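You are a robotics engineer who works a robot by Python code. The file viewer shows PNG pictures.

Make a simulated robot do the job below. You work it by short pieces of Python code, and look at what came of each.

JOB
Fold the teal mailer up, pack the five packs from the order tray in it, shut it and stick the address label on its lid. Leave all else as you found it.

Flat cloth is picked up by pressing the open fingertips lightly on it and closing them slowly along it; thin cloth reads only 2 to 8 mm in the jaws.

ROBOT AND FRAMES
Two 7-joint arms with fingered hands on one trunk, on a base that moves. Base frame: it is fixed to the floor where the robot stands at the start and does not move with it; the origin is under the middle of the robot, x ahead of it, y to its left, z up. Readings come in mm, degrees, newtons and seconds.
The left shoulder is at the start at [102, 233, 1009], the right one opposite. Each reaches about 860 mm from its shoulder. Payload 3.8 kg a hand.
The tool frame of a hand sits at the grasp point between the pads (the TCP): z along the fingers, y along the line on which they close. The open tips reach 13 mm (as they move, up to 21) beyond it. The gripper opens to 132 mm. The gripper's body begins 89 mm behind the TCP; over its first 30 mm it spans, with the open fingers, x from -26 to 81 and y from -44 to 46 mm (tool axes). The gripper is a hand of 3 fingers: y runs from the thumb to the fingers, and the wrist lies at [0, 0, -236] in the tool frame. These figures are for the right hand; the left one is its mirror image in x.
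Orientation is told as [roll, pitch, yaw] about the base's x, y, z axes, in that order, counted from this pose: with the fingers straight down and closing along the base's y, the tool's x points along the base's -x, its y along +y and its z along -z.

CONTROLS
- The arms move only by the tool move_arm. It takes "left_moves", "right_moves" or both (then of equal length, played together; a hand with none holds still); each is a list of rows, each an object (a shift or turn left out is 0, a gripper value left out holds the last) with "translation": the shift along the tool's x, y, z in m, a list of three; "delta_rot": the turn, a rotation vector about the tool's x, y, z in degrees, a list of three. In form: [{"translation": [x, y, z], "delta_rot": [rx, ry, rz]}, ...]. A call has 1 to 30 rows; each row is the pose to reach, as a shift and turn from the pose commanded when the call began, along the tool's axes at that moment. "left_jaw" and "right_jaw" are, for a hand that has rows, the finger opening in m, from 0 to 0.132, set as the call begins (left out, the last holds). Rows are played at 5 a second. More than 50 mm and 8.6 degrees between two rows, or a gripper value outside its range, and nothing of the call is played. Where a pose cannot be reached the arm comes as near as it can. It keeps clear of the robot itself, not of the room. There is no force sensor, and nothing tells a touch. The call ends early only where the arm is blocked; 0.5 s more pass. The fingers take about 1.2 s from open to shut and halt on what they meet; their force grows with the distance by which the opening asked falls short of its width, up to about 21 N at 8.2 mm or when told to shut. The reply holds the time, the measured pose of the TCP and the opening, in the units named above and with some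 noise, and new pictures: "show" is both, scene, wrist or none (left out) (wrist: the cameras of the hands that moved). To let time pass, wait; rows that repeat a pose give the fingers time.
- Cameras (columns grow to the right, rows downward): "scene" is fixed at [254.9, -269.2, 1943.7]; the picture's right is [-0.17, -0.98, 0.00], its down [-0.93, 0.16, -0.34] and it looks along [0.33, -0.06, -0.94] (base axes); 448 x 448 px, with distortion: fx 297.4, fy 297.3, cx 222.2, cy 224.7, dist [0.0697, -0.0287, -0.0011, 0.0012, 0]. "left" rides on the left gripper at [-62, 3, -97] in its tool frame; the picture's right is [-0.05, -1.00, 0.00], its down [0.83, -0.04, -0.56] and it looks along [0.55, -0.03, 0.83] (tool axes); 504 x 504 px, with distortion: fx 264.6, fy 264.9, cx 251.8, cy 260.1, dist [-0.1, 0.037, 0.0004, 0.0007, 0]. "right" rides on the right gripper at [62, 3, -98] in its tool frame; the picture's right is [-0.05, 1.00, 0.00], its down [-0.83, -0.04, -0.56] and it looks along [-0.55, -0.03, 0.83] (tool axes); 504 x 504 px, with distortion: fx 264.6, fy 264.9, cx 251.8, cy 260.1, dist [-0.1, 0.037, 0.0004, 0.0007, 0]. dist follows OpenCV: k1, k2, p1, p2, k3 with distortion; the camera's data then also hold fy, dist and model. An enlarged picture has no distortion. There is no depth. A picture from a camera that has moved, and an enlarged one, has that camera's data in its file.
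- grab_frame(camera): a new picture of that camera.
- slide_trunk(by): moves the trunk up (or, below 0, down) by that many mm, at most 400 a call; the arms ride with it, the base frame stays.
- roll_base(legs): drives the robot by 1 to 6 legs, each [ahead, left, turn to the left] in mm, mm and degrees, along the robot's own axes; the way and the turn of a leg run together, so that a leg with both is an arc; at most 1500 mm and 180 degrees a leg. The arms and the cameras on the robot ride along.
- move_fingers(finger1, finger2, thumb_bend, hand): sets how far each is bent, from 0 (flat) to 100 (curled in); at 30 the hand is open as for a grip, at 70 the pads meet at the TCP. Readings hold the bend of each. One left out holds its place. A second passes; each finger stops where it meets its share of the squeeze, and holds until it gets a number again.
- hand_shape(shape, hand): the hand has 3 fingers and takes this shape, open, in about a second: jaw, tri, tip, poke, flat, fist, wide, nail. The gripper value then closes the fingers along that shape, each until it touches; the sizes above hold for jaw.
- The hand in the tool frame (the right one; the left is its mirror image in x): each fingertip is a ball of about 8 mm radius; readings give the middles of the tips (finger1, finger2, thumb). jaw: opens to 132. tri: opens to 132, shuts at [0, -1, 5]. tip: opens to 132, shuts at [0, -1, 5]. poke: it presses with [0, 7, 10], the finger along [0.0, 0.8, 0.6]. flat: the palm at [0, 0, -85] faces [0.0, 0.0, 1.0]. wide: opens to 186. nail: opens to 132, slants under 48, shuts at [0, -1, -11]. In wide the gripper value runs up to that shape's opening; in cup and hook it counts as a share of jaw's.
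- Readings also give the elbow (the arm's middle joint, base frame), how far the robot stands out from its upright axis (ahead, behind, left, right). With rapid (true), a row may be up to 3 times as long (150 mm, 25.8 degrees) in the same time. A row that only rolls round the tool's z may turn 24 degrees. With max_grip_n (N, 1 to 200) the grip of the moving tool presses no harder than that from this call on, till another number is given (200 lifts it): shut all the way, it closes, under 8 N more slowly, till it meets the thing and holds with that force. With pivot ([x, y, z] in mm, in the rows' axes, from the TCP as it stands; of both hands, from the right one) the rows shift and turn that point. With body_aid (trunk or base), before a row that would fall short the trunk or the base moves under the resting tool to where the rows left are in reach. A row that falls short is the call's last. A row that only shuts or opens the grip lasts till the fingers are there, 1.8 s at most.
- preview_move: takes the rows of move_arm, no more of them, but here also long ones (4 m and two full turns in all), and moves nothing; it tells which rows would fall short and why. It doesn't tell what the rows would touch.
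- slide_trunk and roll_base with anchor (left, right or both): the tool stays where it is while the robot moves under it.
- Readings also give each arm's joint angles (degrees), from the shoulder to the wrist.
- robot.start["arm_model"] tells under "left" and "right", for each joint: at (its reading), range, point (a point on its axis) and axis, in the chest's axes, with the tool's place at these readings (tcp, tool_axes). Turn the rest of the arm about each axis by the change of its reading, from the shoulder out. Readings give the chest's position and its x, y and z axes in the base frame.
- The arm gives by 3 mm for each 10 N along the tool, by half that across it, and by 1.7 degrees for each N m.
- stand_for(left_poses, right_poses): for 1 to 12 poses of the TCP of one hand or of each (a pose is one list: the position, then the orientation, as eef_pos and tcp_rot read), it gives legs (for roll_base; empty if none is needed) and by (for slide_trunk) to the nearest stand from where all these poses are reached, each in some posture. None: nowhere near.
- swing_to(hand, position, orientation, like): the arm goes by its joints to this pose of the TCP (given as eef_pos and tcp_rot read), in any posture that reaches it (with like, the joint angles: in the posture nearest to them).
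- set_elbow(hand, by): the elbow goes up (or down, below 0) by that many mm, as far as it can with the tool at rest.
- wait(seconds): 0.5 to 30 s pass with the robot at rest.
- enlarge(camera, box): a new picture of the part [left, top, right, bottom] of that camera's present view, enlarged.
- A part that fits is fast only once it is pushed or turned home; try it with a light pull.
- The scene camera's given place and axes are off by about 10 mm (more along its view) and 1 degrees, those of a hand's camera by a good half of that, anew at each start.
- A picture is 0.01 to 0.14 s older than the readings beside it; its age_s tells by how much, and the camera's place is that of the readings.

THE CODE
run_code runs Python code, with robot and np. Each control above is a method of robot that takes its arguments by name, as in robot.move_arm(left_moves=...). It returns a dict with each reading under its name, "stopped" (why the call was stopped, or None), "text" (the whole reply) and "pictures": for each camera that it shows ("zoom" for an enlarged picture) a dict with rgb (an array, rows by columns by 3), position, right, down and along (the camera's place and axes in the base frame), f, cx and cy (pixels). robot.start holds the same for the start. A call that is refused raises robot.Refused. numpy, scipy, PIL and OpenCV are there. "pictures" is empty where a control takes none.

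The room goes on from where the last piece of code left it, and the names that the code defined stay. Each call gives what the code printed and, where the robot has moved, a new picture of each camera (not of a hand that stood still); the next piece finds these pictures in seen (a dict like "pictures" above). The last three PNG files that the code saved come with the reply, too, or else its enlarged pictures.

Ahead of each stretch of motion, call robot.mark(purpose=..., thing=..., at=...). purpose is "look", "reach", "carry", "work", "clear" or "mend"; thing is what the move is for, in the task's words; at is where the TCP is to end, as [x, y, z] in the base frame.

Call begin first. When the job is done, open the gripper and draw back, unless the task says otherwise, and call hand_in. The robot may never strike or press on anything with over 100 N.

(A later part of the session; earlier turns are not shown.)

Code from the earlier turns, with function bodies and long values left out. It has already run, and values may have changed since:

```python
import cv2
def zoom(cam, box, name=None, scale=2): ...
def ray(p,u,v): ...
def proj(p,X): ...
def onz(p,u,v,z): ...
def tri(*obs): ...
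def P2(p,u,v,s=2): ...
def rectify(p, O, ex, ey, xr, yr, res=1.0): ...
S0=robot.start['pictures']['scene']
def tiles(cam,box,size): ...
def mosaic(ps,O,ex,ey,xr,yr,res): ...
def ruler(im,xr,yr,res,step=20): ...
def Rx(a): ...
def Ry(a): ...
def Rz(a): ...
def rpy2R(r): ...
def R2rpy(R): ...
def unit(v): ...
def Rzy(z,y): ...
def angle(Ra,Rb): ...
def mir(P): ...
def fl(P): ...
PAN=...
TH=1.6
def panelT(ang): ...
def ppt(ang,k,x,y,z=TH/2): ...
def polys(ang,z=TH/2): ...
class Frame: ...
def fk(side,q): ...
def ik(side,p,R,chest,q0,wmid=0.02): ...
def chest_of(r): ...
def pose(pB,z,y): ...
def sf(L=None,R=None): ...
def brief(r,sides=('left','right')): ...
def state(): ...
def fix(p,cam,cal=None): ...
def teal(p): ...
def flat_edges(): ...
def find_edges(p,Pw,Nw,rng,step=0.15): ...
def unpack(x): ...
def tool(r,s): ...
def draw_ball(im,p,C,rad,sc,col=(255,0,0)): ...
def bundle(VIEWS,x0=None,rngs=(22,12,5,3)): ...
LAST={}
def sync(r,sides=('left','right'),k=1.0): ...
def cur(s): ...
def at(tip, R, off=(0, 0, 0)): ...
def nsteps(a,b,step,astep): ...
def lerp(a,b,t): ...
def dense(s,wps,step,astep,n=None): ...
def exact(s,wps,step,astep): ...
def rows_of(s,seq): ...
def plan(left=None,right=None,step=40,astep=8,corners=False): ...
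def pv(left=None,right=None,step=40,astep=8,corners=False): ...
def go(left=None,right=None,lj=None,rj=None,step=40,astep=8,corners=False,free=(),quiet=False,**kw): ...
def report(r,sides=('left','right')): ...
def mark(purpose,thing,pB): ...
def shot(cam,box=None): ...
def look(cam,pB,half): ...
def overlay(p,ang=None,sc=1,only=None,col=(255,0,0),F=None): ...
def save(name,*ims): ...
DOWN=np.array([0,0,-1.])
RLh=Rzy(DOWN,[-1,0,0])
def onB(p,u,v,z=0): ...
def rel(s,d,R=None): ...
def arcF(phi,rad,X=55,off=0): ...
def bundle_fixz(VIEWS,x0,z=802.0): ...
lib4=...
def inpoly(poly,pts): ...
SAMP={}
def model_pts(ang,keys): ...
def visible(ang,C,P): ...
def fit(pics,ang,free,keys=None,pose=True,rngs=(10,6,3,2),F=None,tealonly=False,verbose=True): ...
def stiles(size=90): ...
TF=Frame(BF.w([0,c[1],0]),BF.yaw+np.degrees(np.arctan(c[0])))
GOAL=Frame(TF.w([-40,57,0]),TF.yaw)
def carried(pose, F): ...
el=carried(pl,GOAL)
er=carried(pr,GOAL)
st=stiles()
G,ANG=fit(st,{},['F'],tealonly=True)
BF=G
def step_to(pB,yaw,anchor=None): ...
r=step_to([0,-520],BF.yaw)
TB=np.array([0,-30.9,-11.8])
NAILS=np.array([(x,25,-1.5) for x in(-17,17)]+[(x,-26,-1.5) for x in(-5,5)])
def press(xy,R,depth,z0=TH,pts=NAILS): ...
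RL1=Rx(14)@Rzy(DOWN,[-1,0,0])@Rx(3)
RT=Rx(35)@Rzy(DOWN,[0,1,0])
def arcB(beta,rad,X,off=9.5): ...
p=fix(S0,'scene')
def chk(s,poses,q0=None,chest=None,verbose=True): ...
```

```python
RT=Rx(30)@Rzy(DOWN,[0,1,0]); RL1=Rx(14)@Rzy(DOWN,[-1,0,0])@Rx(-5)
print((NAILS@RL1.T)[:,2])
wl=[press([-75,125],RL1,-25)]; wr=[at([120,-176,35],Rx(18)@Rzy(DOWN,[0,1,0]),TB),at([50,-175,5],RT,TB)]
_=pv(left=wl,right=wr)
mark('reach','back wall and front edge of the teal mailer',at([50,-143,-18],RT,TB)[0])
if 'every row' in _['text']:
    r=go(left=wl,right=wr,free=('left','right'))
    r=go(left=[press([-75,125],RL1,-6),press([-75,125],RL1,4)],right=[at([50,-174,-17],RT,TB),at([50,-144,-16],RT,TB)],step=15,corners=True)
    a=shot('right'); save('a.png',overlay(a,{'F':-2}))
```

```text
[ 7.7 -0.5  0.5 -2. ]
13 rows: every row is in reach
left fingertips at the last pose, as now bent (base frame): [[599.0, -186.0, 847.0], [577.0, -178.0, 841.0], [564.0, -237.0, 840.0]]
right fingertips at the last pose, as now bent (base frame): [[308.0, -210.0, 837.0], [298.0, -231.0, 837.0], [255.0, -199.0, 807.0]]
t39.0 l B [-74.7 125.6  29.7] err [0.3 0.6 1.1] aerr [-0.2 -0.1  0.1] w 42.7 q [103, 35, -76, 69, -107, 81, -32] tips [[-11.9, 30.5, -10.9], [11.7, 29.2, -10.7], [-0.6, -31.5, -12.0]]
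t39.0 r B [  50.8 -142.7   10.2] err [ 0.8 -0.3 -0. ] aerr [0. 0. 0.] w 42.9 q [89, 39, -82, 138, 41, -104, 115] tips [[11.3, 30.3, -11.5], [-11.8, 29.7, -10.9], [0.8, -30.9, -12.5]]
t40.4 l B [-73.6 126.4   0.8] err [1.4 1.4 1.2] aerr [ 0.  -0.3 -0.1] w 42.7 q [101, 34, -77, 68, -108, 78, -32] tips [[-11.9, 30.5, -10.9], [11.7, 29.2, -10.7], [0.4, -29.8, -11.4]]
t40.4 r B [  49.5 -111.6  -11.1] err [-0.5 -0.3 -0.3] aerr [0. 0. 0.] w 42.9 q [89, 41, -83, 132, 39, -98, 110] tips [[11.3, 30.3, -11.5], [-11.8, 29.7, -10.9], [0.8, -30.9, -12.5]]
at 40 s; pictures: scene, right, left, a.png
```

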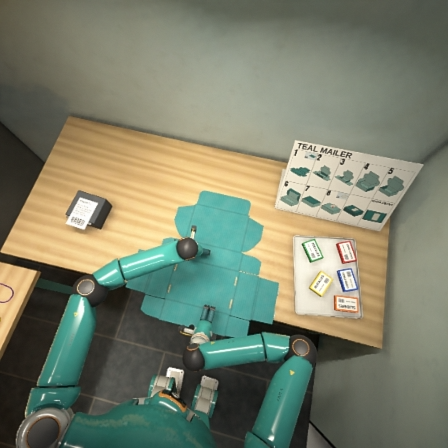

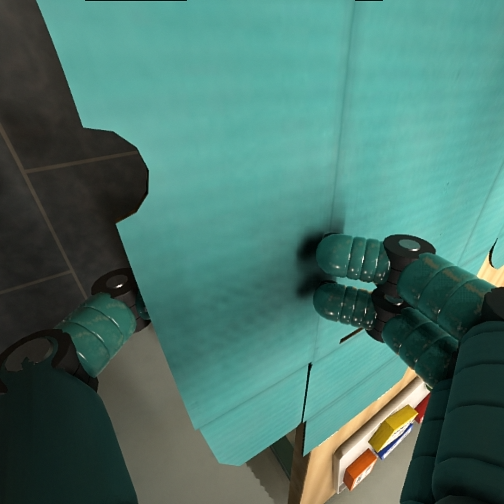

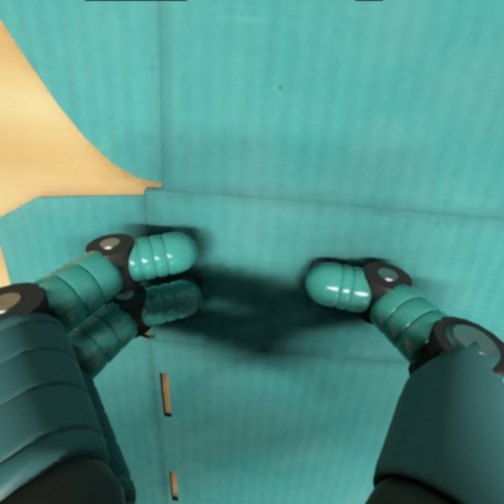

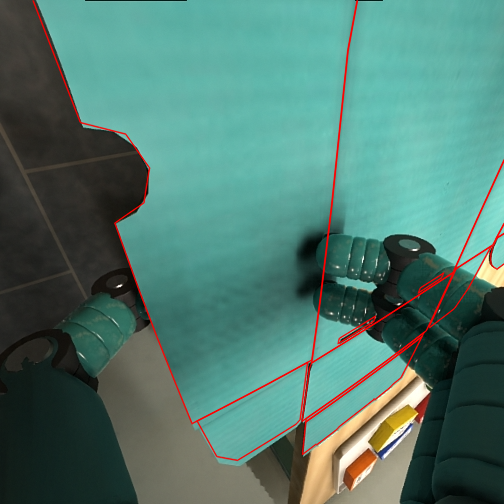

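```python
mark('work','back crease of the teal mailer',at(arcB(60,225,50),RT,TB)[0])
r=go(left=[rel('left',[0,0,-2])],right=[at(arcB(b,225,50),RT,TB) for b in(0,3,7,12,18,25)],step=22,corners=True)
def inv_frame(beta):  # returns function giving overlay for base raised by beta about back crease
    class G(Frame):
        def __init__(s):
            Rb=Rx(-beta); h=np.array([0,81.7,0.8]); s.R=BF.R@Rb; s.O=BF.O+BF.R@(h-Rb@h); s.yaw=BF.yaw
    return G()
p=shot('scene',[100,160,310,370])
save('a.png',overlay(shot('right'),{'B':25},F=inv_frame(25)),overlay(p,{'B':25},F=inv_frame(25)),overlay(shot('left'),{'B':25},F=inv_frame(25)))
```

```text
t42.4 l B [-72.9 126.7   3.5] err [2.1 1.7 5.9] aerr [ 0.  -0.6 -0.1] w 43.2 q [101, 34, -77, 68, -108, 78, -32] tips [[-11.9, 30.5, -10.9], [11.7, 29.2, -10.7], [0.4, -29.8, -11.4]]
t42.4 r B [ 49.6 -94.5  91.3] err [-0.4 -0.9 -1.2] aerr [0.1 0.  0.3] w 42.8 q [98, 45, -71, 134, 56, -102, 107] tips [[11.3, 30.3, -11.5], [-11.8, 29.7, -10.9], [0.3, -31.8, -12.1]]
at 42 s; pictures: scene, right, a.png
```

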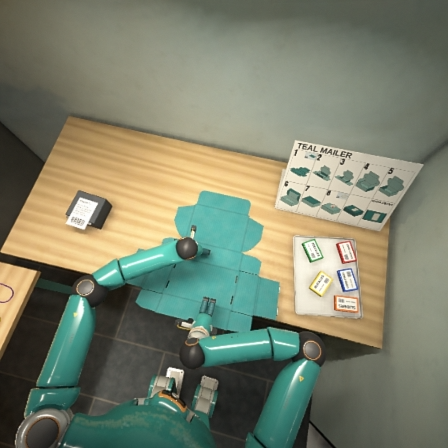

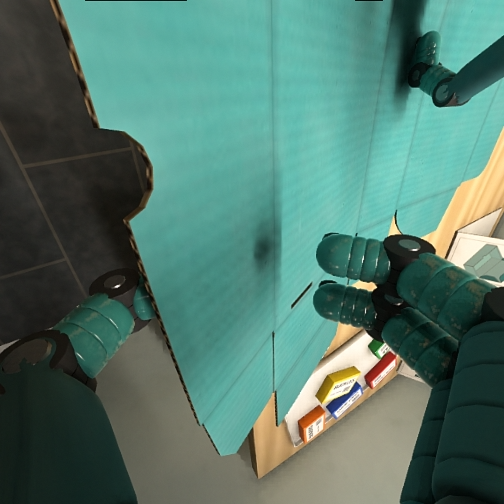

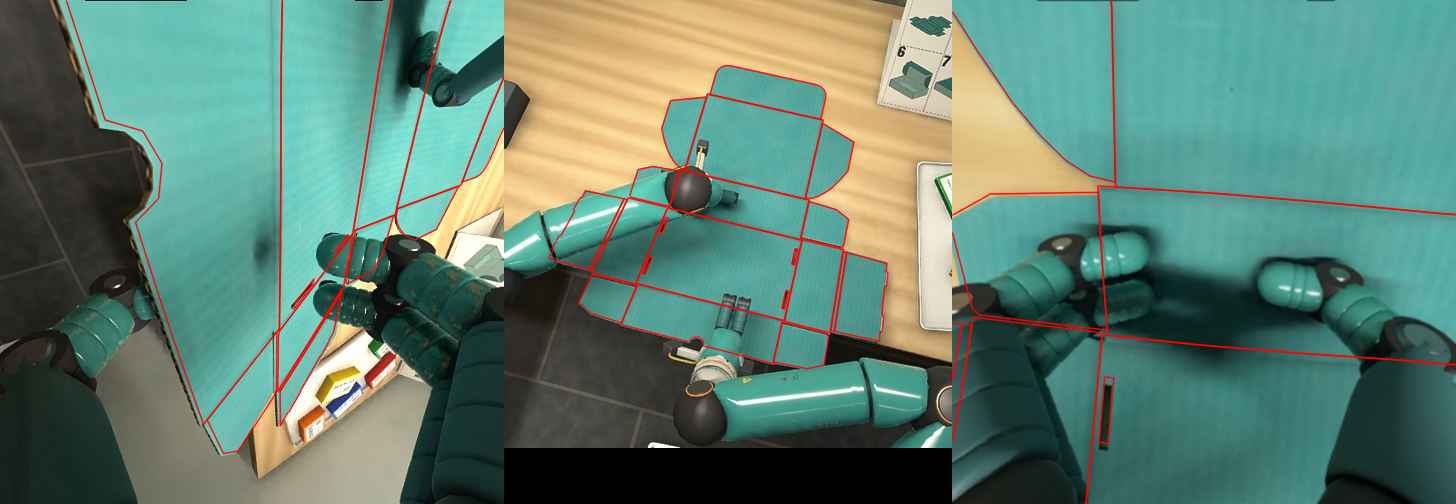

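```python
r=go(right=[at(arcB(b,225,50),RT,TB) for b in(32,39,46,53,60)],step=30,corners=True)
a=shot('right'); ia=overlay(a,{'B':60},F=inv_frame(60))
r=go(right=[at(arcB(b,225,50),RT,TB) for b in(53,46,39)],step=30,corners=True)
p=shot('scene',[100,160,310,370])
save('a.png',ia,overlay(shot('right'),{'B':39},F=inv_frame(39)),overlay(p,{'B':39},F=inv_frame(39)))
```

```text
t43.9 r B [ 48.4  -8.  193.7] err [-1.6 -1.6 -2.4] aerr [-0.1 -0.1  0.1] w 43.0 q [108, 49, -62, 117, 69, -100, 89] tips [[11.3, 30.3, -11.5], [-11.8, 29.7, -10.9], [-0.1, -30.4, -12.8]]
t45.6 r B [ 48.4 -69.2 140.2] err [-1.6 -2.8 -0. ] aerr [-0.1 -0.1  0. ] w 43.2 q [104, 47, -66, 130, 64, -102, 102] tips [[11.3, 30.3, -11.5], [-11.8, 29.7, -10.9], [-0.1, -30.4, -12.8]]
at 46 s; pictures: scene, right, a.png
```

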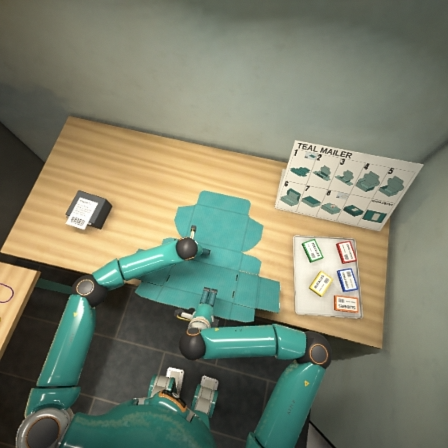

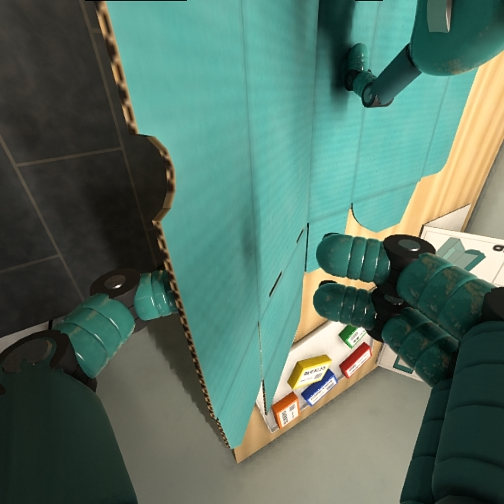

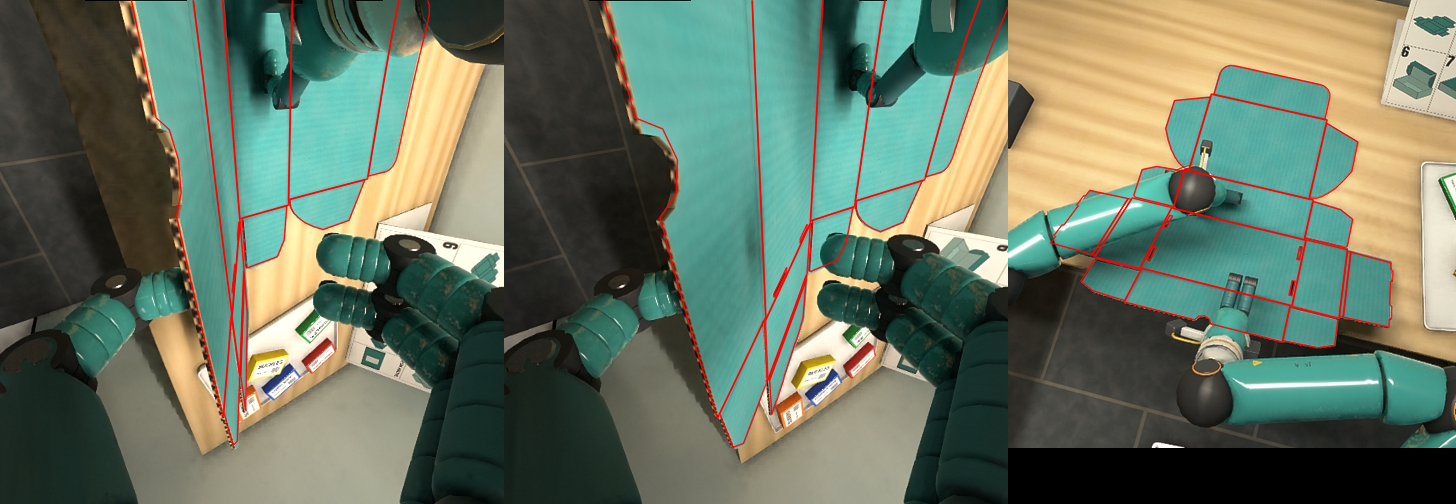

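```python
r=go(right=[at(arcB(b,225,50),RT,TB) for b in(33,27)],step=30,corners=True)
p=shot('scene',[100,160,310,370])
save('a.png',overlay(shot('right'),{'B':27},F=inv_frame(27)),overlay(p,{'B':27},F=inv_frame(27)))
```

```text
t46.5 r B [ 48.7 -90.3  97.4] err [-1.3  0.1 -2.3] aerr [-0.   0.1  0. ] w 42.7 q [100, 45, -70, 134, 58, -102, 106] tips [[11.3, 30.3, -11.5], [-11.8, 29.7, -10.9], [0.5, -31.3, -10.8]]
at 46 s; pictures: scene, right, a.png
```

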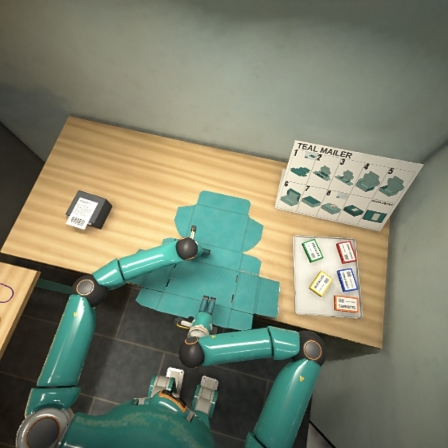

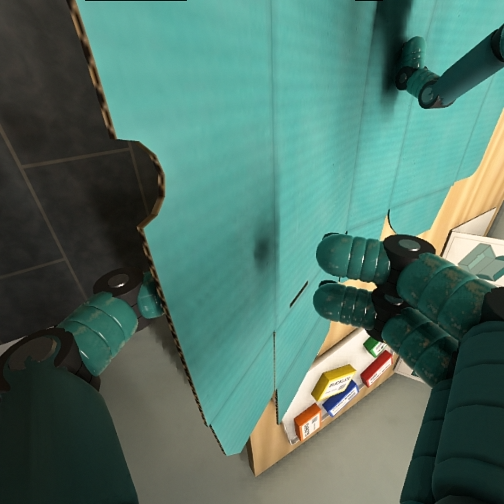

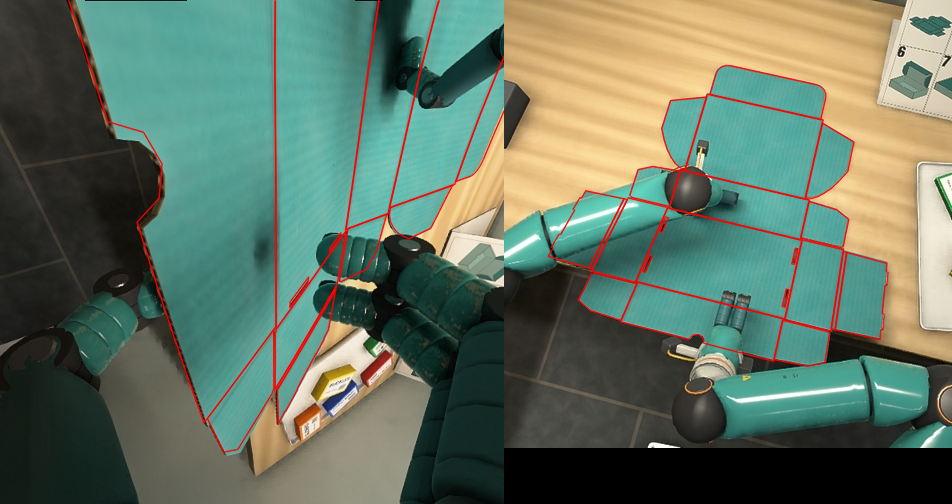

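```python
r=go(right=[at(arcB(b,225,50),RT,TB) for b in(20,14)],step=30,corners=True)
p=shot('scene',[100,160,310,370])
save('a.png',overlay(shot('right'),{'B':14},F=inv_frame(14)),overlay(shot('left'),{'B':14},F=inv_frame(14)))
```

```text
t47.4 r B [  48.6 -106.2   50.5] err [-1.4  0.  -0.7] aerr [0. 0. 0.] w 42.8 q [96, 43, -76, 135, 50, -101, 110] tips [[11.3, 30.3, -11.5], [-11.8, 29.7, -10.9], [-0.2, -31.6, -11.8]]
at 47 s; pictures: scene, right, a.png
```

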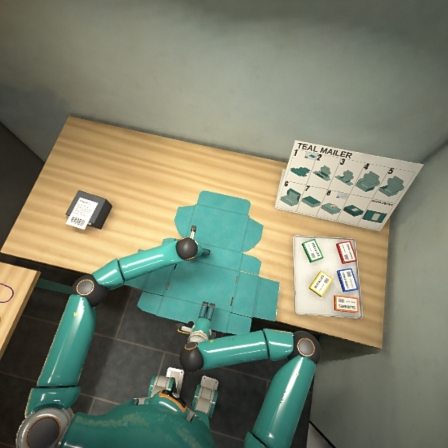

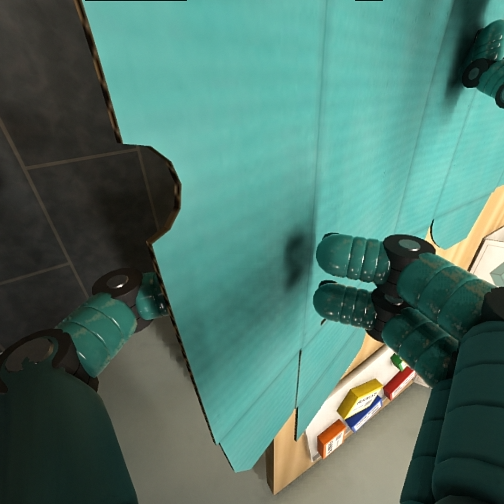

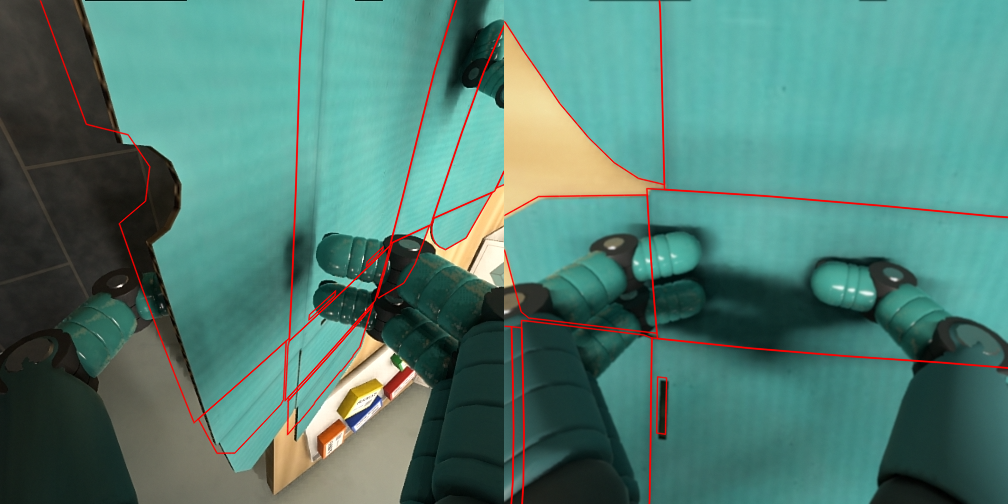

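```python
pr=shot('right'); 
for b0 in (20,):
    G,A=fit([pr],{'B':b0,'F':0},['F'],keys=['F','eFR','oR','iR','rR'],pose=False,F=inv_frame(b0),rngs=(6,3,2))
save('a.png',overlay(pr,{'B':19,'F':0},F=inv_frame(19)),overlay(pr,{'B':21,'F':-3},F=inv_frame(21)))
```

```text
fit n 108 inl 68 pose d [0. 0. 0.] {'F': -5.7}
at 47 s; pictures: a.png
```

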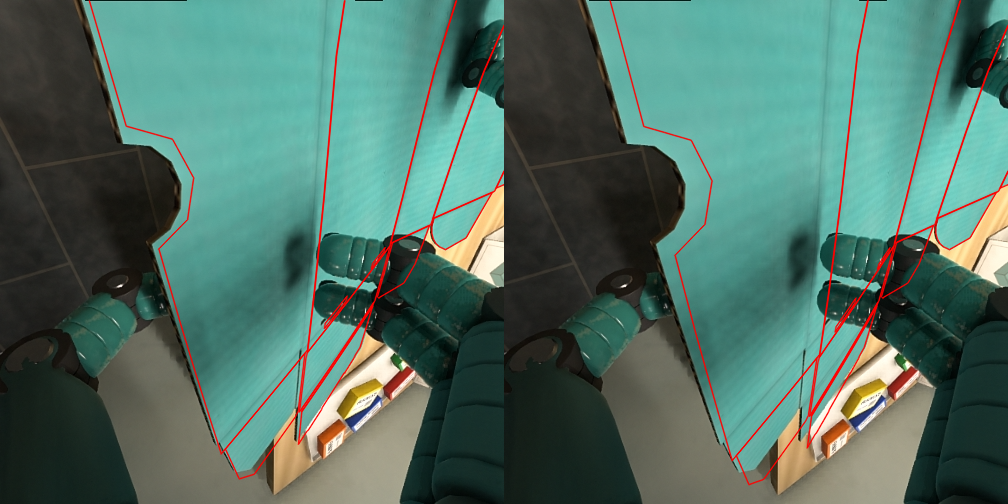

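```python
PAN['F']=('base',(0,-81.7),(-1,0,0),[(-122.5,-81.7),(-122.5,-157),(-9.5,-157),(-6.5,-149),(0,-146),(6.5,-149),(9.5,-157),(122.5,-157),(122.5,-81.7)])
exec(lib4)
mark('work','base of the teal mailer',press([-70,35],RL1,4)[0])
wl=[press([-75,122],RL1,-12),press([-73,85],RL1,-36),press([-70,35],RL1,-34),press([-70,35],RL1,-12),press([-70,35],RL1,-4),press([-70,35],RL1,5)]
wr=[cur('right')]*3+[at(arcB(b,225,50),RT,TB) for b in(8,2,-1)]
r=go(left=wl,right=wr,step=50,corners=True)
st=stiles(); G,ANG=fit(st,{'B':15,'lid':-3},['B','lid'],tealonly=True,rngs=(14,8,4,2)); BF=G
p=shot('scene',[100,160,310,370])
save('a.png',overlay(p,ANG),overlay(shot('right'),ANG))
```

```text
t49.2 l B [-69.8  34.9   0.6] err [ 0.2 -0.1  2. ] aerr [ 0.1 -0.5 -0.1] w 43.7 q [98, 42, -78, 94, -112, 82, -14] tips [[-11.9, 30.5, -10.9], [11.6, 30.0, -10.9], [-0.1, -31.1, -12.6]]
t49.2 r B [  49.7 -110.5   -7.7] err [-0.3 -0.  -0.3] aerr [0.  0.  0.1] w 42.8 q [90, 41, -84, 132, 40, -97, 111] tips [[11.3, 30.3, -11.5], [-11.8, 29.7, -10.9], [-0.2, -31.6, -11.8]]
fit n 639 inl 639 pose d [ 1.1 -0.3  0.3] {'B': 19.5, 'lid': -6.1}
at 49 s; pictures: scene, right, left, a.png
```

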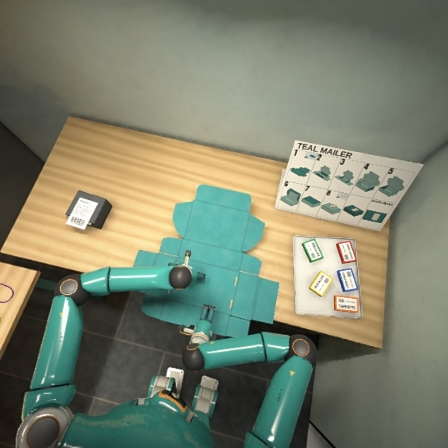

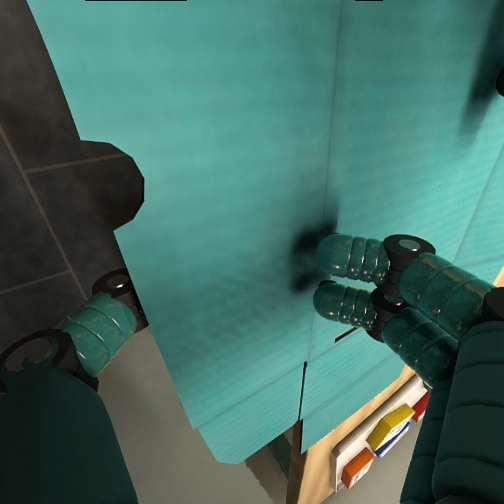

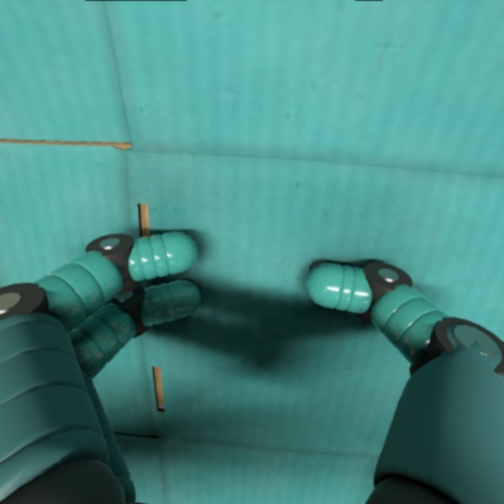

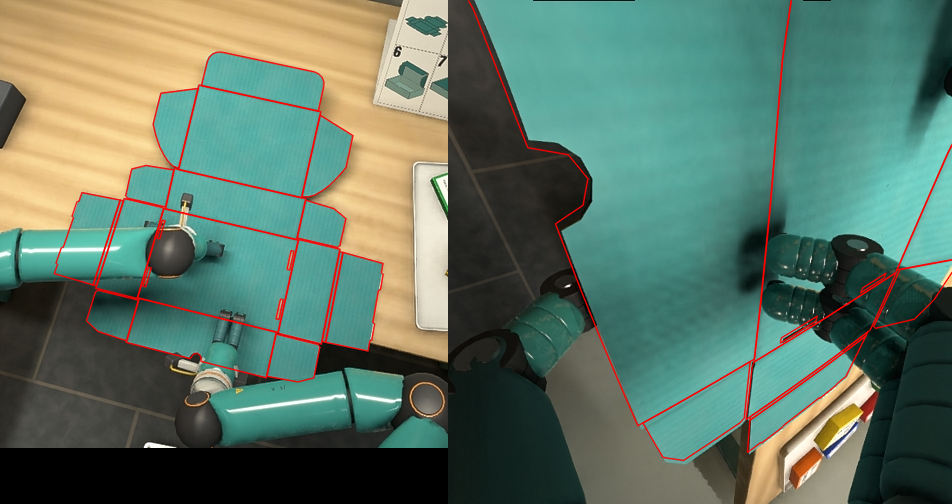

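```python
def support(R,n,geo):   # geo: list of (tool point, radius); how far the tip reaches from its first point along n
    c=np.array(geo[0][0],float); return max((R@(np.array(p,float)-c))@n+rad for p,rad in geo)
THUMB_N=[(TB,8.3),((5,-24.5,-1.5),0),((-5,-24.5,-1.5),0)]
def onpanel(ang,k,x,y,R,geo,gap=0,side=-1):
    # pose with the tip touching panel k at flat point (x,y); side -1: outer face, +1: inner face
    Rp,t=panelT(ang)[k]; n=-side*Rp[:,2]; c=Rp@np.array([x,y,TH/2])+t
    return at(c-n*(support(R,n,geo)+TH/2+gap),R,geo[0][0])
def wF(phi,rad=60,X=50,gap=0): return onpanel({'F':phi},'F',X,-81.7-rad,RT,THUMB_N,gap)
mark('work','front wall of the teal mailer',wF(122)[0])
r=go(right=[wF(p,rad) for p,rad in((5,62),(20,62),(35,62),(50,61),(65,60),(80,60),(95,60),(110,60),(122,60))],step=20,corners=True)
a=shot('right'); G,A1=fit([a],{**ANG,'F':122},['F'],keys=['F','eFR'],pose=False,rngs=(6,3,2)); ia=overlay(a,A1)
r=go(right=[wF(p) for p in(105,88,72,58)],step=20,corners=True)
a=shot('right'); 
save('a.png',ia,overlay(a,{**ANG,'F':90}))
```

```text
t51.5 r B [ 48.2 -28.2  63.5] err [-1.8 -0.  -0.2] aerr [-0.3  0.1  0.2] w 42.4 q [97, 46, -73, 122, 52, -92, 96] tips [[11.3, 30.3, -11.5], [-11.8, 29.7, -10.9], [0.0, -26.9, -14.4]]
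fit n 29 inl 20 pose d [0. 0. 0.] {'F': 121.3}
t52.8 r B [ 50.8 -89.3  52.8] err [ 0.8 -0.8  0.7] aerr [-0.   0.2  0.1] w 42.9 q [95, 45, -76, 133, 50, -98, 106] tips [[11.3, 30.3, -11.5], [-11.8, 29.7, -10.9], [-0.3, -30.6, -11.5]]
at 53 s; pictures: scene, right, left, a.png
```

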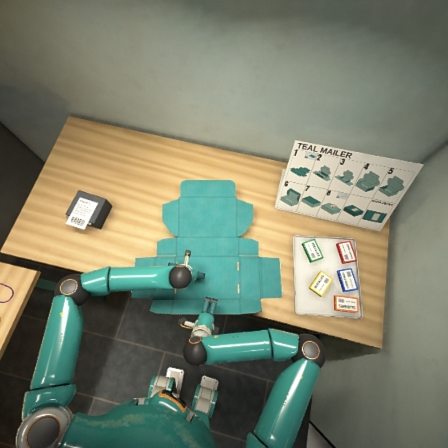

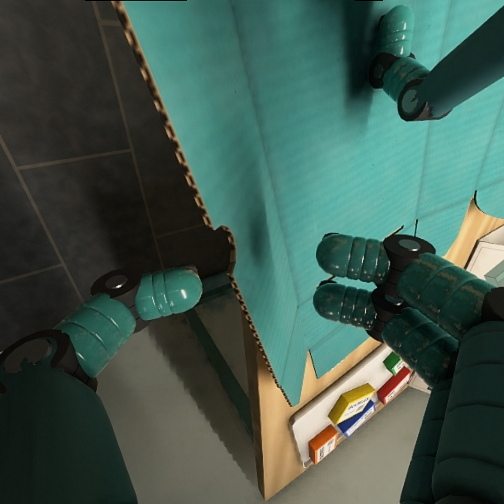

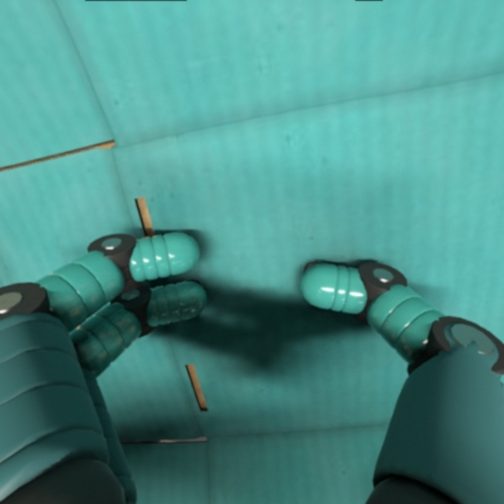

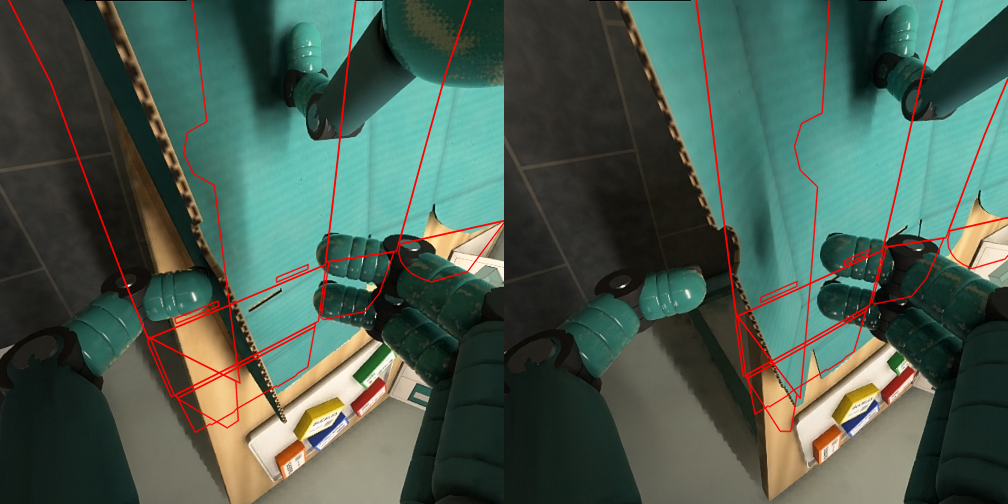

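```python
def turned(F,piv,d,sh=(0,0)):
    piv=np.array([piv[0],piv[1],0.]); return Frame(F.w(piv-Rz(d)@piv+[sh[0],sh[1],0]),F.yaw+d)
st=stiles()
NOF=[k for k in SAMP if k not in('F','eFL','eFR')]
G,ANG=fit(st,ANG,['B','lid'],keys=NOF,tealonly=True,rngs=(25,14,8,4,2),F=turned(BF,(-85,40),13))
print('moved',BF.b(G.O),G.yaw-BF.yaw); BF=G
a=shot('right'); c=shot('left')
G,ANG=fit(st+[a],{**ANG,'F':65},['F'],keys=['F','eFR','eFL'],pose=False,rngs=(14,8,4,2))
p=shot('scene',[100,160,310,370])
save('a.png',overlay(p,ANG),overlay(a,ANG))
print(TF.b(BF.O),BF.yaw-TF.yaw); report(LAST['r'])
```

```text
fit n 465 inl 465 pose d [ 4.3 11.3  0.3] {'B': 17.5, 'lid': -3.5}
moved [ 8.5 32.1  0. ] 13.299276163727772
fit n 193 inl 147 pose d [0. 0. 0.] {'F': 67.3}
[-30.   92.4   0. ] 13.678541340656672
t52.8 l B [-75.7  23.2  -0.6] err [0.7 1.4 0.8] aerr [-0.  -0.2 -0. ] w 40.7 q [98, 42, -78, 94, -112, 82, -14] tips [[-11.5, 29.2, -10.8], [12.0, 26.7, -11.4], [-0.2, -27.5, -14.3]]
t52.8 r B [  13.3 -127.9   52.8] err [ 0.6 -0.9  0.7] aerr [0.  0.2 0.1] w 42.9 q [95, 45, -76, 133, 50, -98, 106] tips [[11.3, 30.3, -11.5], [-11.8, 29.7, -10.9], [-0.3, -30.6, -11.5]]
at 53 s; pictures: a.png
```

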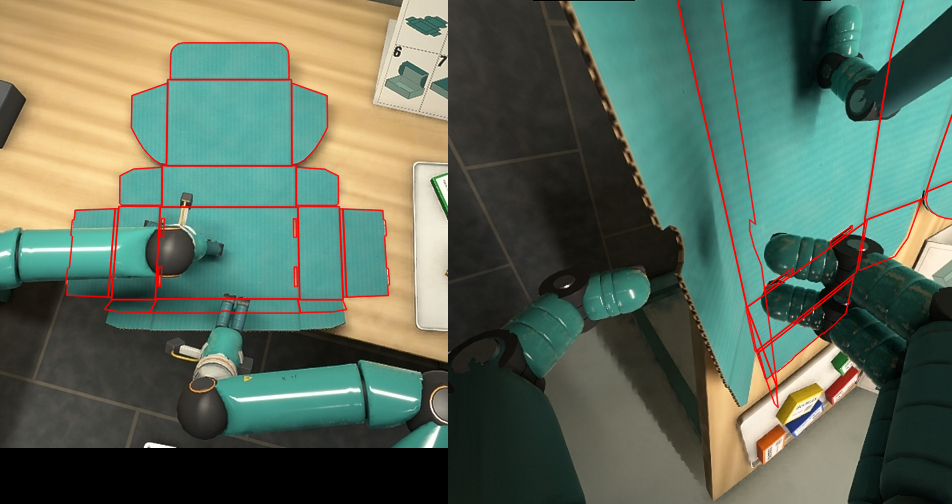

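```python
def gradim(p):
    if 'gx' not in p:
        im=cv2.GaussianBlur(p['rgb'].astype(np.float32),(0,0),1.6)
        p['gx']=cv2.Sobel(im,cv2.CV_32F,1,0)/8; p['gy']=cv2.Sobel(im,cv2.CV_32F,0,1)/8
    return p['gx'],p['gy']
def score(pics,ang,keys,F=None):
    F=F or BF; P,Tg=model_pts(ang,keys); use=np.array([h is False or abs(ang.get(h,0))>25 for h in sum([SAMP[k][2] for k in keys],[])]); tot=0
    for p in pics:
        W=F.w(P); ok=use&visible(ang,F.b(p['position']),P)&((W-p['position'])@p['along']>30)
        uv=proj(p,W); t=proj(p,F.w(P+Tg*.5))-uv; t/=np.linalg.norm(t,axis=1)[:,None]+1e-9
        ok&=np.all((uv>1)&(uv<p['rgb'].shape[0]-2),1)
        if not ok.any(): continue
        gx,gy=gradim(p); iu=np.round(uv[ok]).astype(int); X=gx[iu[:,1],iu[:,0]];Y=gy[iu[:,1],iu[:,0]]; t=t[ok]
        gn=np.linalg.norm(-t[:,1:2]*X+t[:,0:1]*Y,axis=1); gt=np.linalg.norm(t[:,0:1]*X+t[:,1:2]*Y,axis=1)
        tot+=np.sum(np.minimum(gn,10)-np.minimum(gt,10))
    return tot
def scan(pics,ang,k,lo,hi,keys=None,step=1.0):
    keys=keys or [k]; A=np.arange(lo,hi,step); S=np.array([score(pics,{**ang,k:a},keys) for a in A])
    pk=[i for i in range(1,len(A)-1) if S[i]>=S[i-1] and S[i]>=S[i+1]]; pk.sort(key=lambda i:-S[i])
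    print('scan',k,[(float(A[i]),int(S[i])) for i in pk[:3]]); return {**ang,k:float(A[pk[0]])}
ANG=scan(st+[a],ANG,'F',10,110,['F','eFL','eFR'])
G,ANG=fit(st+[a],ANG,['F'],keys=['F','eFR','eFL'],pose=False,rngs=(3,2))
save('a.png',overlay(p,ANG),overlay(a,ANG))
```

```text
scan F [(43.0, 2209), (88.0, 676), (83.0, 629)]
fit n 342 inl 309 pose d [0. 0. 0.] {'F': 42.3}
at 53 s; pictures: a.png
```

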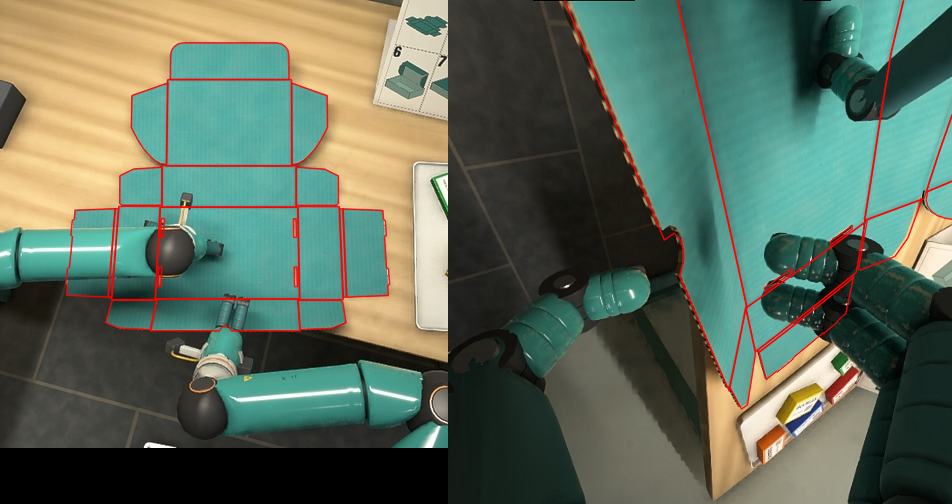

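```python
mark('mend','base of the teal mailer',[-20,48,9])
r=go(left=[rel('left',[0,0,15]),at([-30,45,45],RLh)],step=30,quiet=True)
r=robot.hand_shape(shape='jaw',hand='left'); LAST['r']=r
r=go(left=[at([-20,48,25],RLh),at([-20,48,8],RLh)],right=[at([35,-150,28],RT,TB)],lj=120,step=12)
st=stiles(); G,ANG=fit(st,ANG,['B','lid','F'],tealonly=True,rngs=(8,4,2)); BF=G
save('a.png',overlay(shot('right'),ANG))
```

```text
t56.1 l B [-17.6  48.2  14.3] err [2.4 0.2 6.3] aerr [ 0.2  0.1 -0.6] w 118.5 q [102, 28, -72, 62, -97, 86, -22] tips [[-12.5, 68.3, 4.8], [11.9, 67.5, 4.5], [-0.6, -67.8, 3.7]]
t56.1 r B [  34.7 -118.    31.7] err [-0.3 -0.6 -1.5] aerr [ 0.  -0.2  0.4] w 42.9 q [92, 54, -79, 134, 46, -84, 90] tips [[11.3, 30.3, -11.5], [-11.8, 29.7, -10.9], [-0.3, -30.6, -11.5]]
fit n 583 inl 570 pose d [ 0.  -0.1  0. ] {'B': 17.8, 'lid': -3.6, 'F': 42.8}
at 56 s; pictures: scene, right, left, a.png
```

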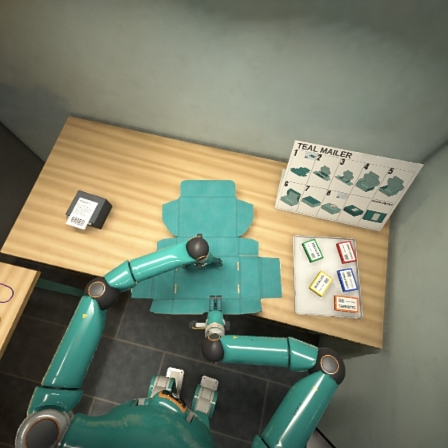

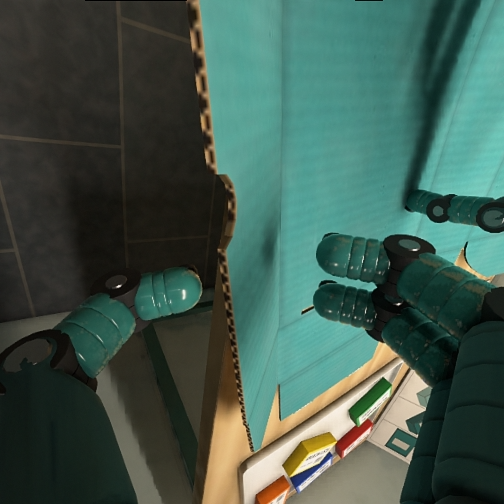

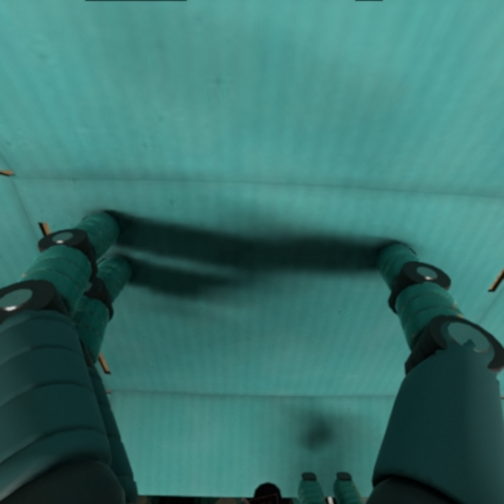

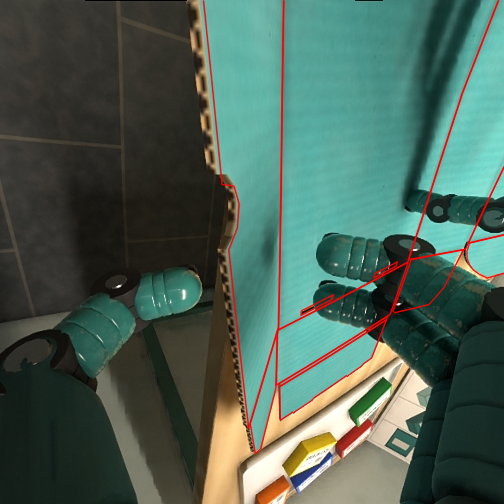

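```python
def thumbN(w):
    d=(44-w)/2; return [(TB+[0,d,0],8.3),((5,-24.5+d,-1.5),0),((-5,-24.5+d,-1.5),0)]
def wF(phi,rad=61,X=35,gap=0,w=22): return onpanel({'F':phi},'F',X,-81.7-rad,RT,thumbN(w),gap)
mark('work','front wall of the teal mailer',wF(132)[0])
r=go(right=[wF(p) for p in(42,55,70,85,100,112,123,132)],rj=22,step=20,corners=True)
a=shot('right'); A1=scan([a],ANG,'F',80,150,['F','eFR']); ia=overlay(a,A1)
r=go(right=[wF(p) for p in(115,98,80)],step=25,corners=True)
a=shot('right'); st=stiles(); G,ANG=fit(st,ANG,['B','lid'],keys=NOF,tealonly=True,rngs=(8,4,2)); BF=G
ANG=scan(st+[a],ANG,'F',40,140,['F','eFR','eFL'])
save('a.png',ia,overlay(a,ANG))
```

```text
t58.2 r B [ 33.8 -27.6  56. ] err [-1.2 -0.5  1.7] aerr [-0.   0.1  0.3] w 21.9 q [97, 51, -75, 116, 54, -77, 78] tips [[11.7, 19.2, -11.1], [-12.0, 20.0, -11.1], [0.2, -20.1, -11.1]]
scan F [(131.0, 454), (129.0, 442), (133.0, 441)]
t59.4 r B [ 33.1 -77.1  61.3] err [-1.9  2.2  2.5] aerr [0.1 0.  0.3] w 21.4 q [97, 54, -76, 127, 52, -82, 84] tips [[11.7, 19.2, -11.1], [-12.0, 20.0, -11.1], [-0.1, -19.2, -12.8]]
fit n 485 inl 470 pose d [0.2 1.1 0.4] {'B': 17.4, 'lid': -3.0}
scan F [(84.0, 1596), (81.0, 873), (68.0, 816)]
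at 60 s; pictures: scene, right, a.png
```

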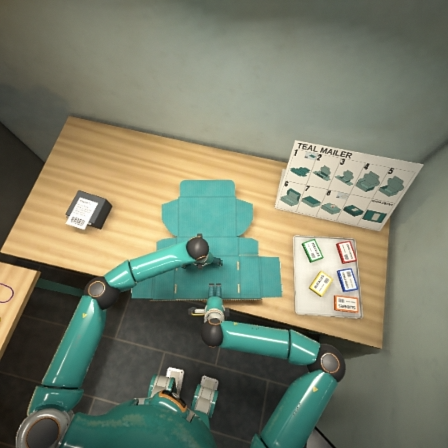

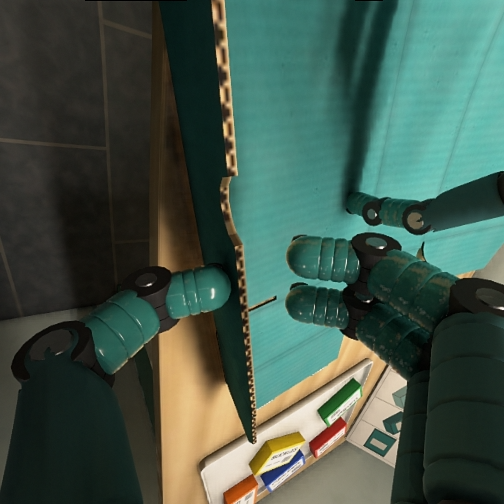

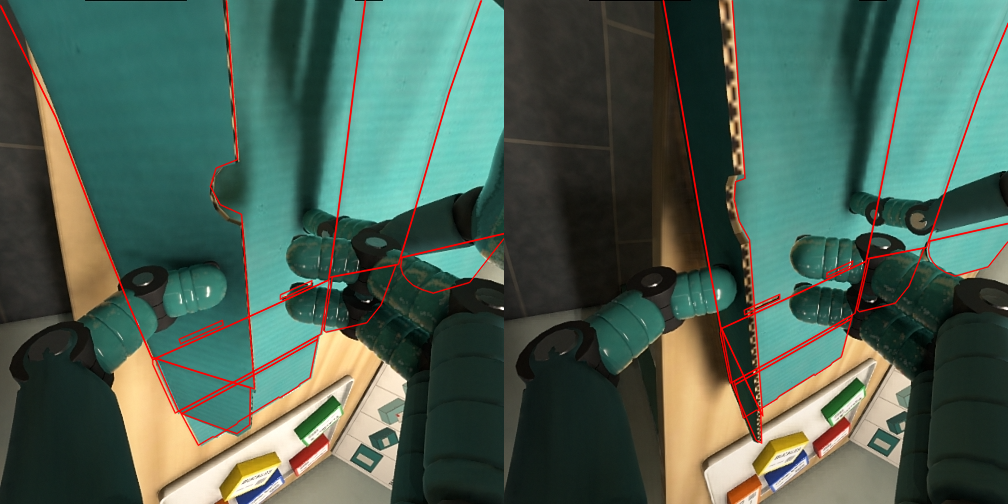

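```python
r=go(right=[wF(p) for p in(98,115,130,141)],step=22,corners=True)
a=shot('right'); A1=scan([a],ANG,'F',100,170,['F','eFR'])
r=go(right=[wF(p) for p in(122,103,85,72)],step=25,corners=True)
a=shot('right'); st=stiles(); G,ANG=fit(st,ANG,['B','lid'],keys=NOF,tealonly=True,rngs=(8,4,2)); BF=G
ANG=scan(st+[a],ANG,'F',40,140,['F','eFR','eFL'],step=0.5)
save('a.png',overlay(a,ANG))
```

```text
t61.0 r B [ 36.9 -20.3  48.5] err [ 1.9 -1.6  0.3] aerr [-0.1 -0.1 -0. ] w 23.1 q [97, 50, -76, 114, 54, -76, 76] tips [[11.7, 19.2, -11.1], [-12.0, 20.0, -11.1], [-0.3, -20.8, -12.7]]
scan F [(140.0, 334), (135.0, 321), (166.0, 246)]
t62.3 r B [ 33.9 -85.8  54.8] err [-1.1  0.4 -0.9] aerr [ 0.2 -0.1 -0.1] w 21.1 q [96, 54, -76, 128, 51, -82, 85] tips [[11.7, 19.2, -11.1], [-12.0, 20.0, -11.1], [-0.3, -19.8, -11.1]]
fit n 432 inl 422 pose d [0.3 0.8 0.3] {'B': 17.8, 'lid': -3.8}
scan F [(75.0, 1536), (72.0, 894), (85.0, 844)]
at 62 s; pictures: scene, right, a.png
```

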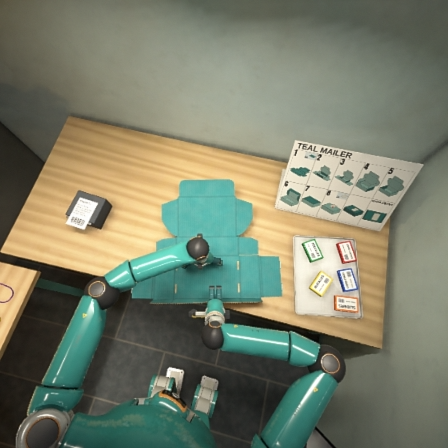

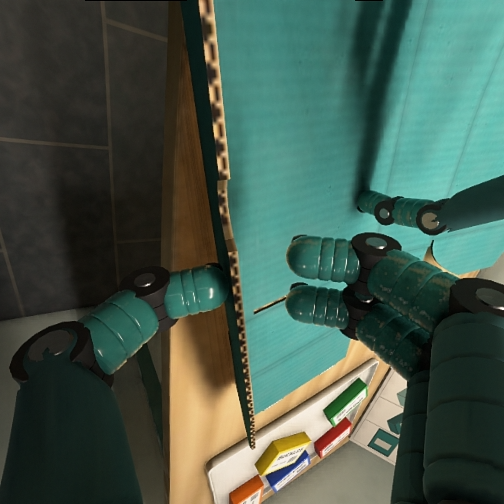

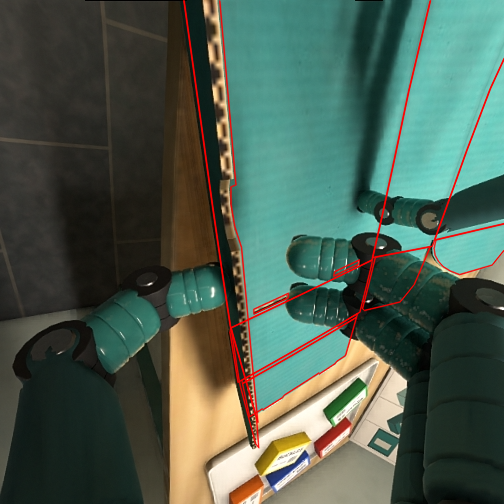

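```python
r=go(right=[rel('right',[0,-3,-1])],rj=44)
a=shot('right'); st=stiles()
ANG=scan(st+[a],ANG,'F',40,140,['F','eFR','eFL'],step=0.5)
save('a.png',overlay(a,ANG))
```

```text
t63.1 r B [ 34.7 -89.9  54.5] err [ 0.5  0.3 -0.2] aerr [ 0.1 -0.2 -0. ] w 47.2 q [95, 54, -76, 129, 51, -82, 86] tips [[12.0, 29.4, -10.9], [-11.7, 28.9, -11.7], [-0.2, -30.1, -12.1]]
scan F [(70.0, 1539), (66.5, 769), (85.0, 723)]
at 63 s; pictures: scene, right, a.png
```

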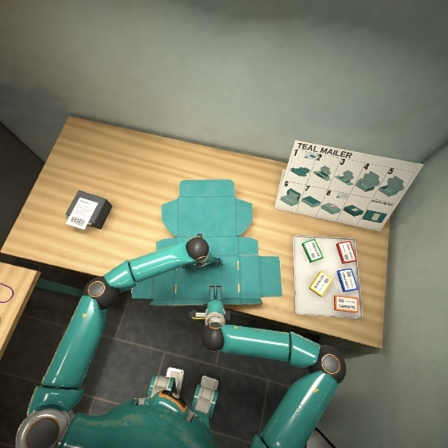

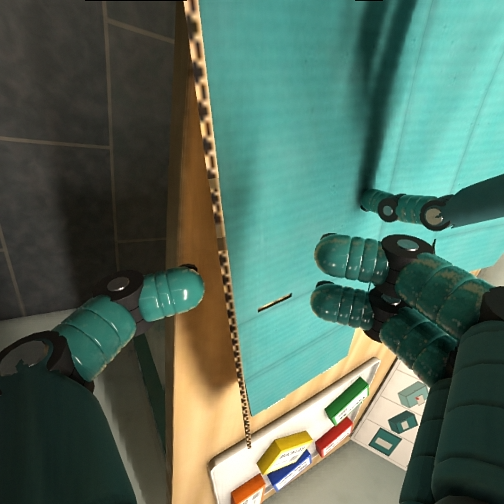

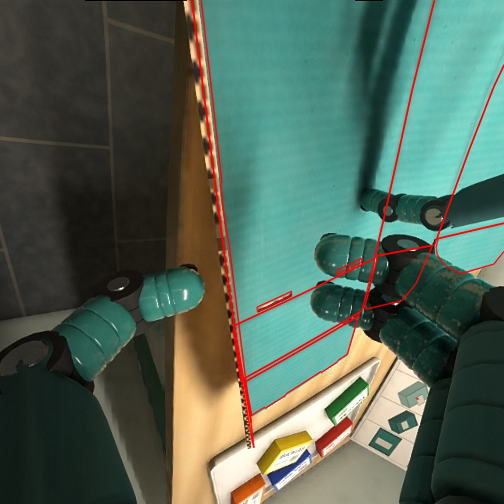

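```python
def camtool(side):
    p=shot(side); P,R=tool(LAST['r'],side); q=dict(p)
    q['position']=R.T@(p['position']-P)
    for k in('right','down','along'): q[k]=R.T@p[k]
    return q
CT={s:camtool(s) for s in('left','right')}
def onx(side,u,v,x):
    o,d=ray(CT[side],u,v); return o+d*(x-o[0])/d[0]
for nm,s,u,v,x in[('nail44 thumb DIP','right',116,283,10),('nail44 thumb PIP','right',33,353,11),('nail44 thumb tip','right',180,289,0),('nail44 f1 DIP','right',410,244,22),('nail44 f1 tip','right',338,256,12),('nail44 f2 tip','right',333,303,-12),
  ('jaw132 thumb DIP','right',65,285,10),('jaw132 thumb PIP','right',32,348,11),('jaw132 thumb tip','right',96,271,0),('jaw132 f1 DIP','right',458,237,22),('jaw132 f1 tip','right',429,230,12),
  ('nail22 thumb DIP','right',146,280,10),('nail22 thumb PIP','right',50,341,11),('nail22 f1 DIP','right',376,242,22),('nail22 f1 PIP','right',498,298,23),
  ('L jaw70 thumb DIP','left',379,271,-10),('L jaw70 thumb PIP','left',459,334,-11),('L jaw70 thumb tip','left',347,261,0),('L jaw70 f DIP','left',106,234,-22),('L jaw70 f PIP','left',34,292,-23),('L jaw70 f tip','left',153,235,-12)]:
    print(nm,onx(s,u,v,x))
print(CT['right']['position'],CT['left']['position'])
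a=look('right',[45,48,60],70); b=look('scene',[35,-110,100],130); c=look('scene',[-20,48,100],130)
save('a.png',overlay(a),overlay(b),overlay(c))
```

```text
nail44 thumb DIP [ 10.  -48.2 -20.2]
nail44 thumb PIP [ 11.  -58.1 -50.1]
nail44 thumb tip [  0.  -29.  -12.5]
nail44 f1 DIP [ 22.   48.7 -22.7]
nail44 f1 tip [ 12.   30.2 -12.6]
nail44 f2 tip [-12.   31.7 -11.2]
jaw132 thumb DIP [ 10.  -67.7 -20.2]
jaw132 thumb PIP [ 11.  -59.5 -48.5]
jaw132 thumb tip [  0.  -71.1   2.2]
jaw132 f1 DIP [ 22.   66.5 -19.7]
jaw132 f1 tip [12.  73.6  3.9]
nail22 thumb DIP [ 10.  -37.6 -19.1]
nail22 thumb PIP [ 11.  -55.8 -46.2]
nail22 f1 DIP [ 22.   38.7 -20.7]
nail22 f1 PIP [ 23.   55.7 -49.1]
L jaw70 thumb DIP [-10.  -47.5 -16.3]
L jaw70 thumb PIP [-11.  -58.6 -48.5]
L jaw70 thumb tip [  0.  -43.9   5.5]
L jaw70 f DIP [-22.   53.5 -17.1]
L jaw70 f PIP [-23.   56.7 -49.7]
L jaw70 f tip [-12.   44.    1.6]
[ 64.2   1.6 -90.9] [-66.3   4.7 -97.4]
at 63 s; pictures: a.png
```

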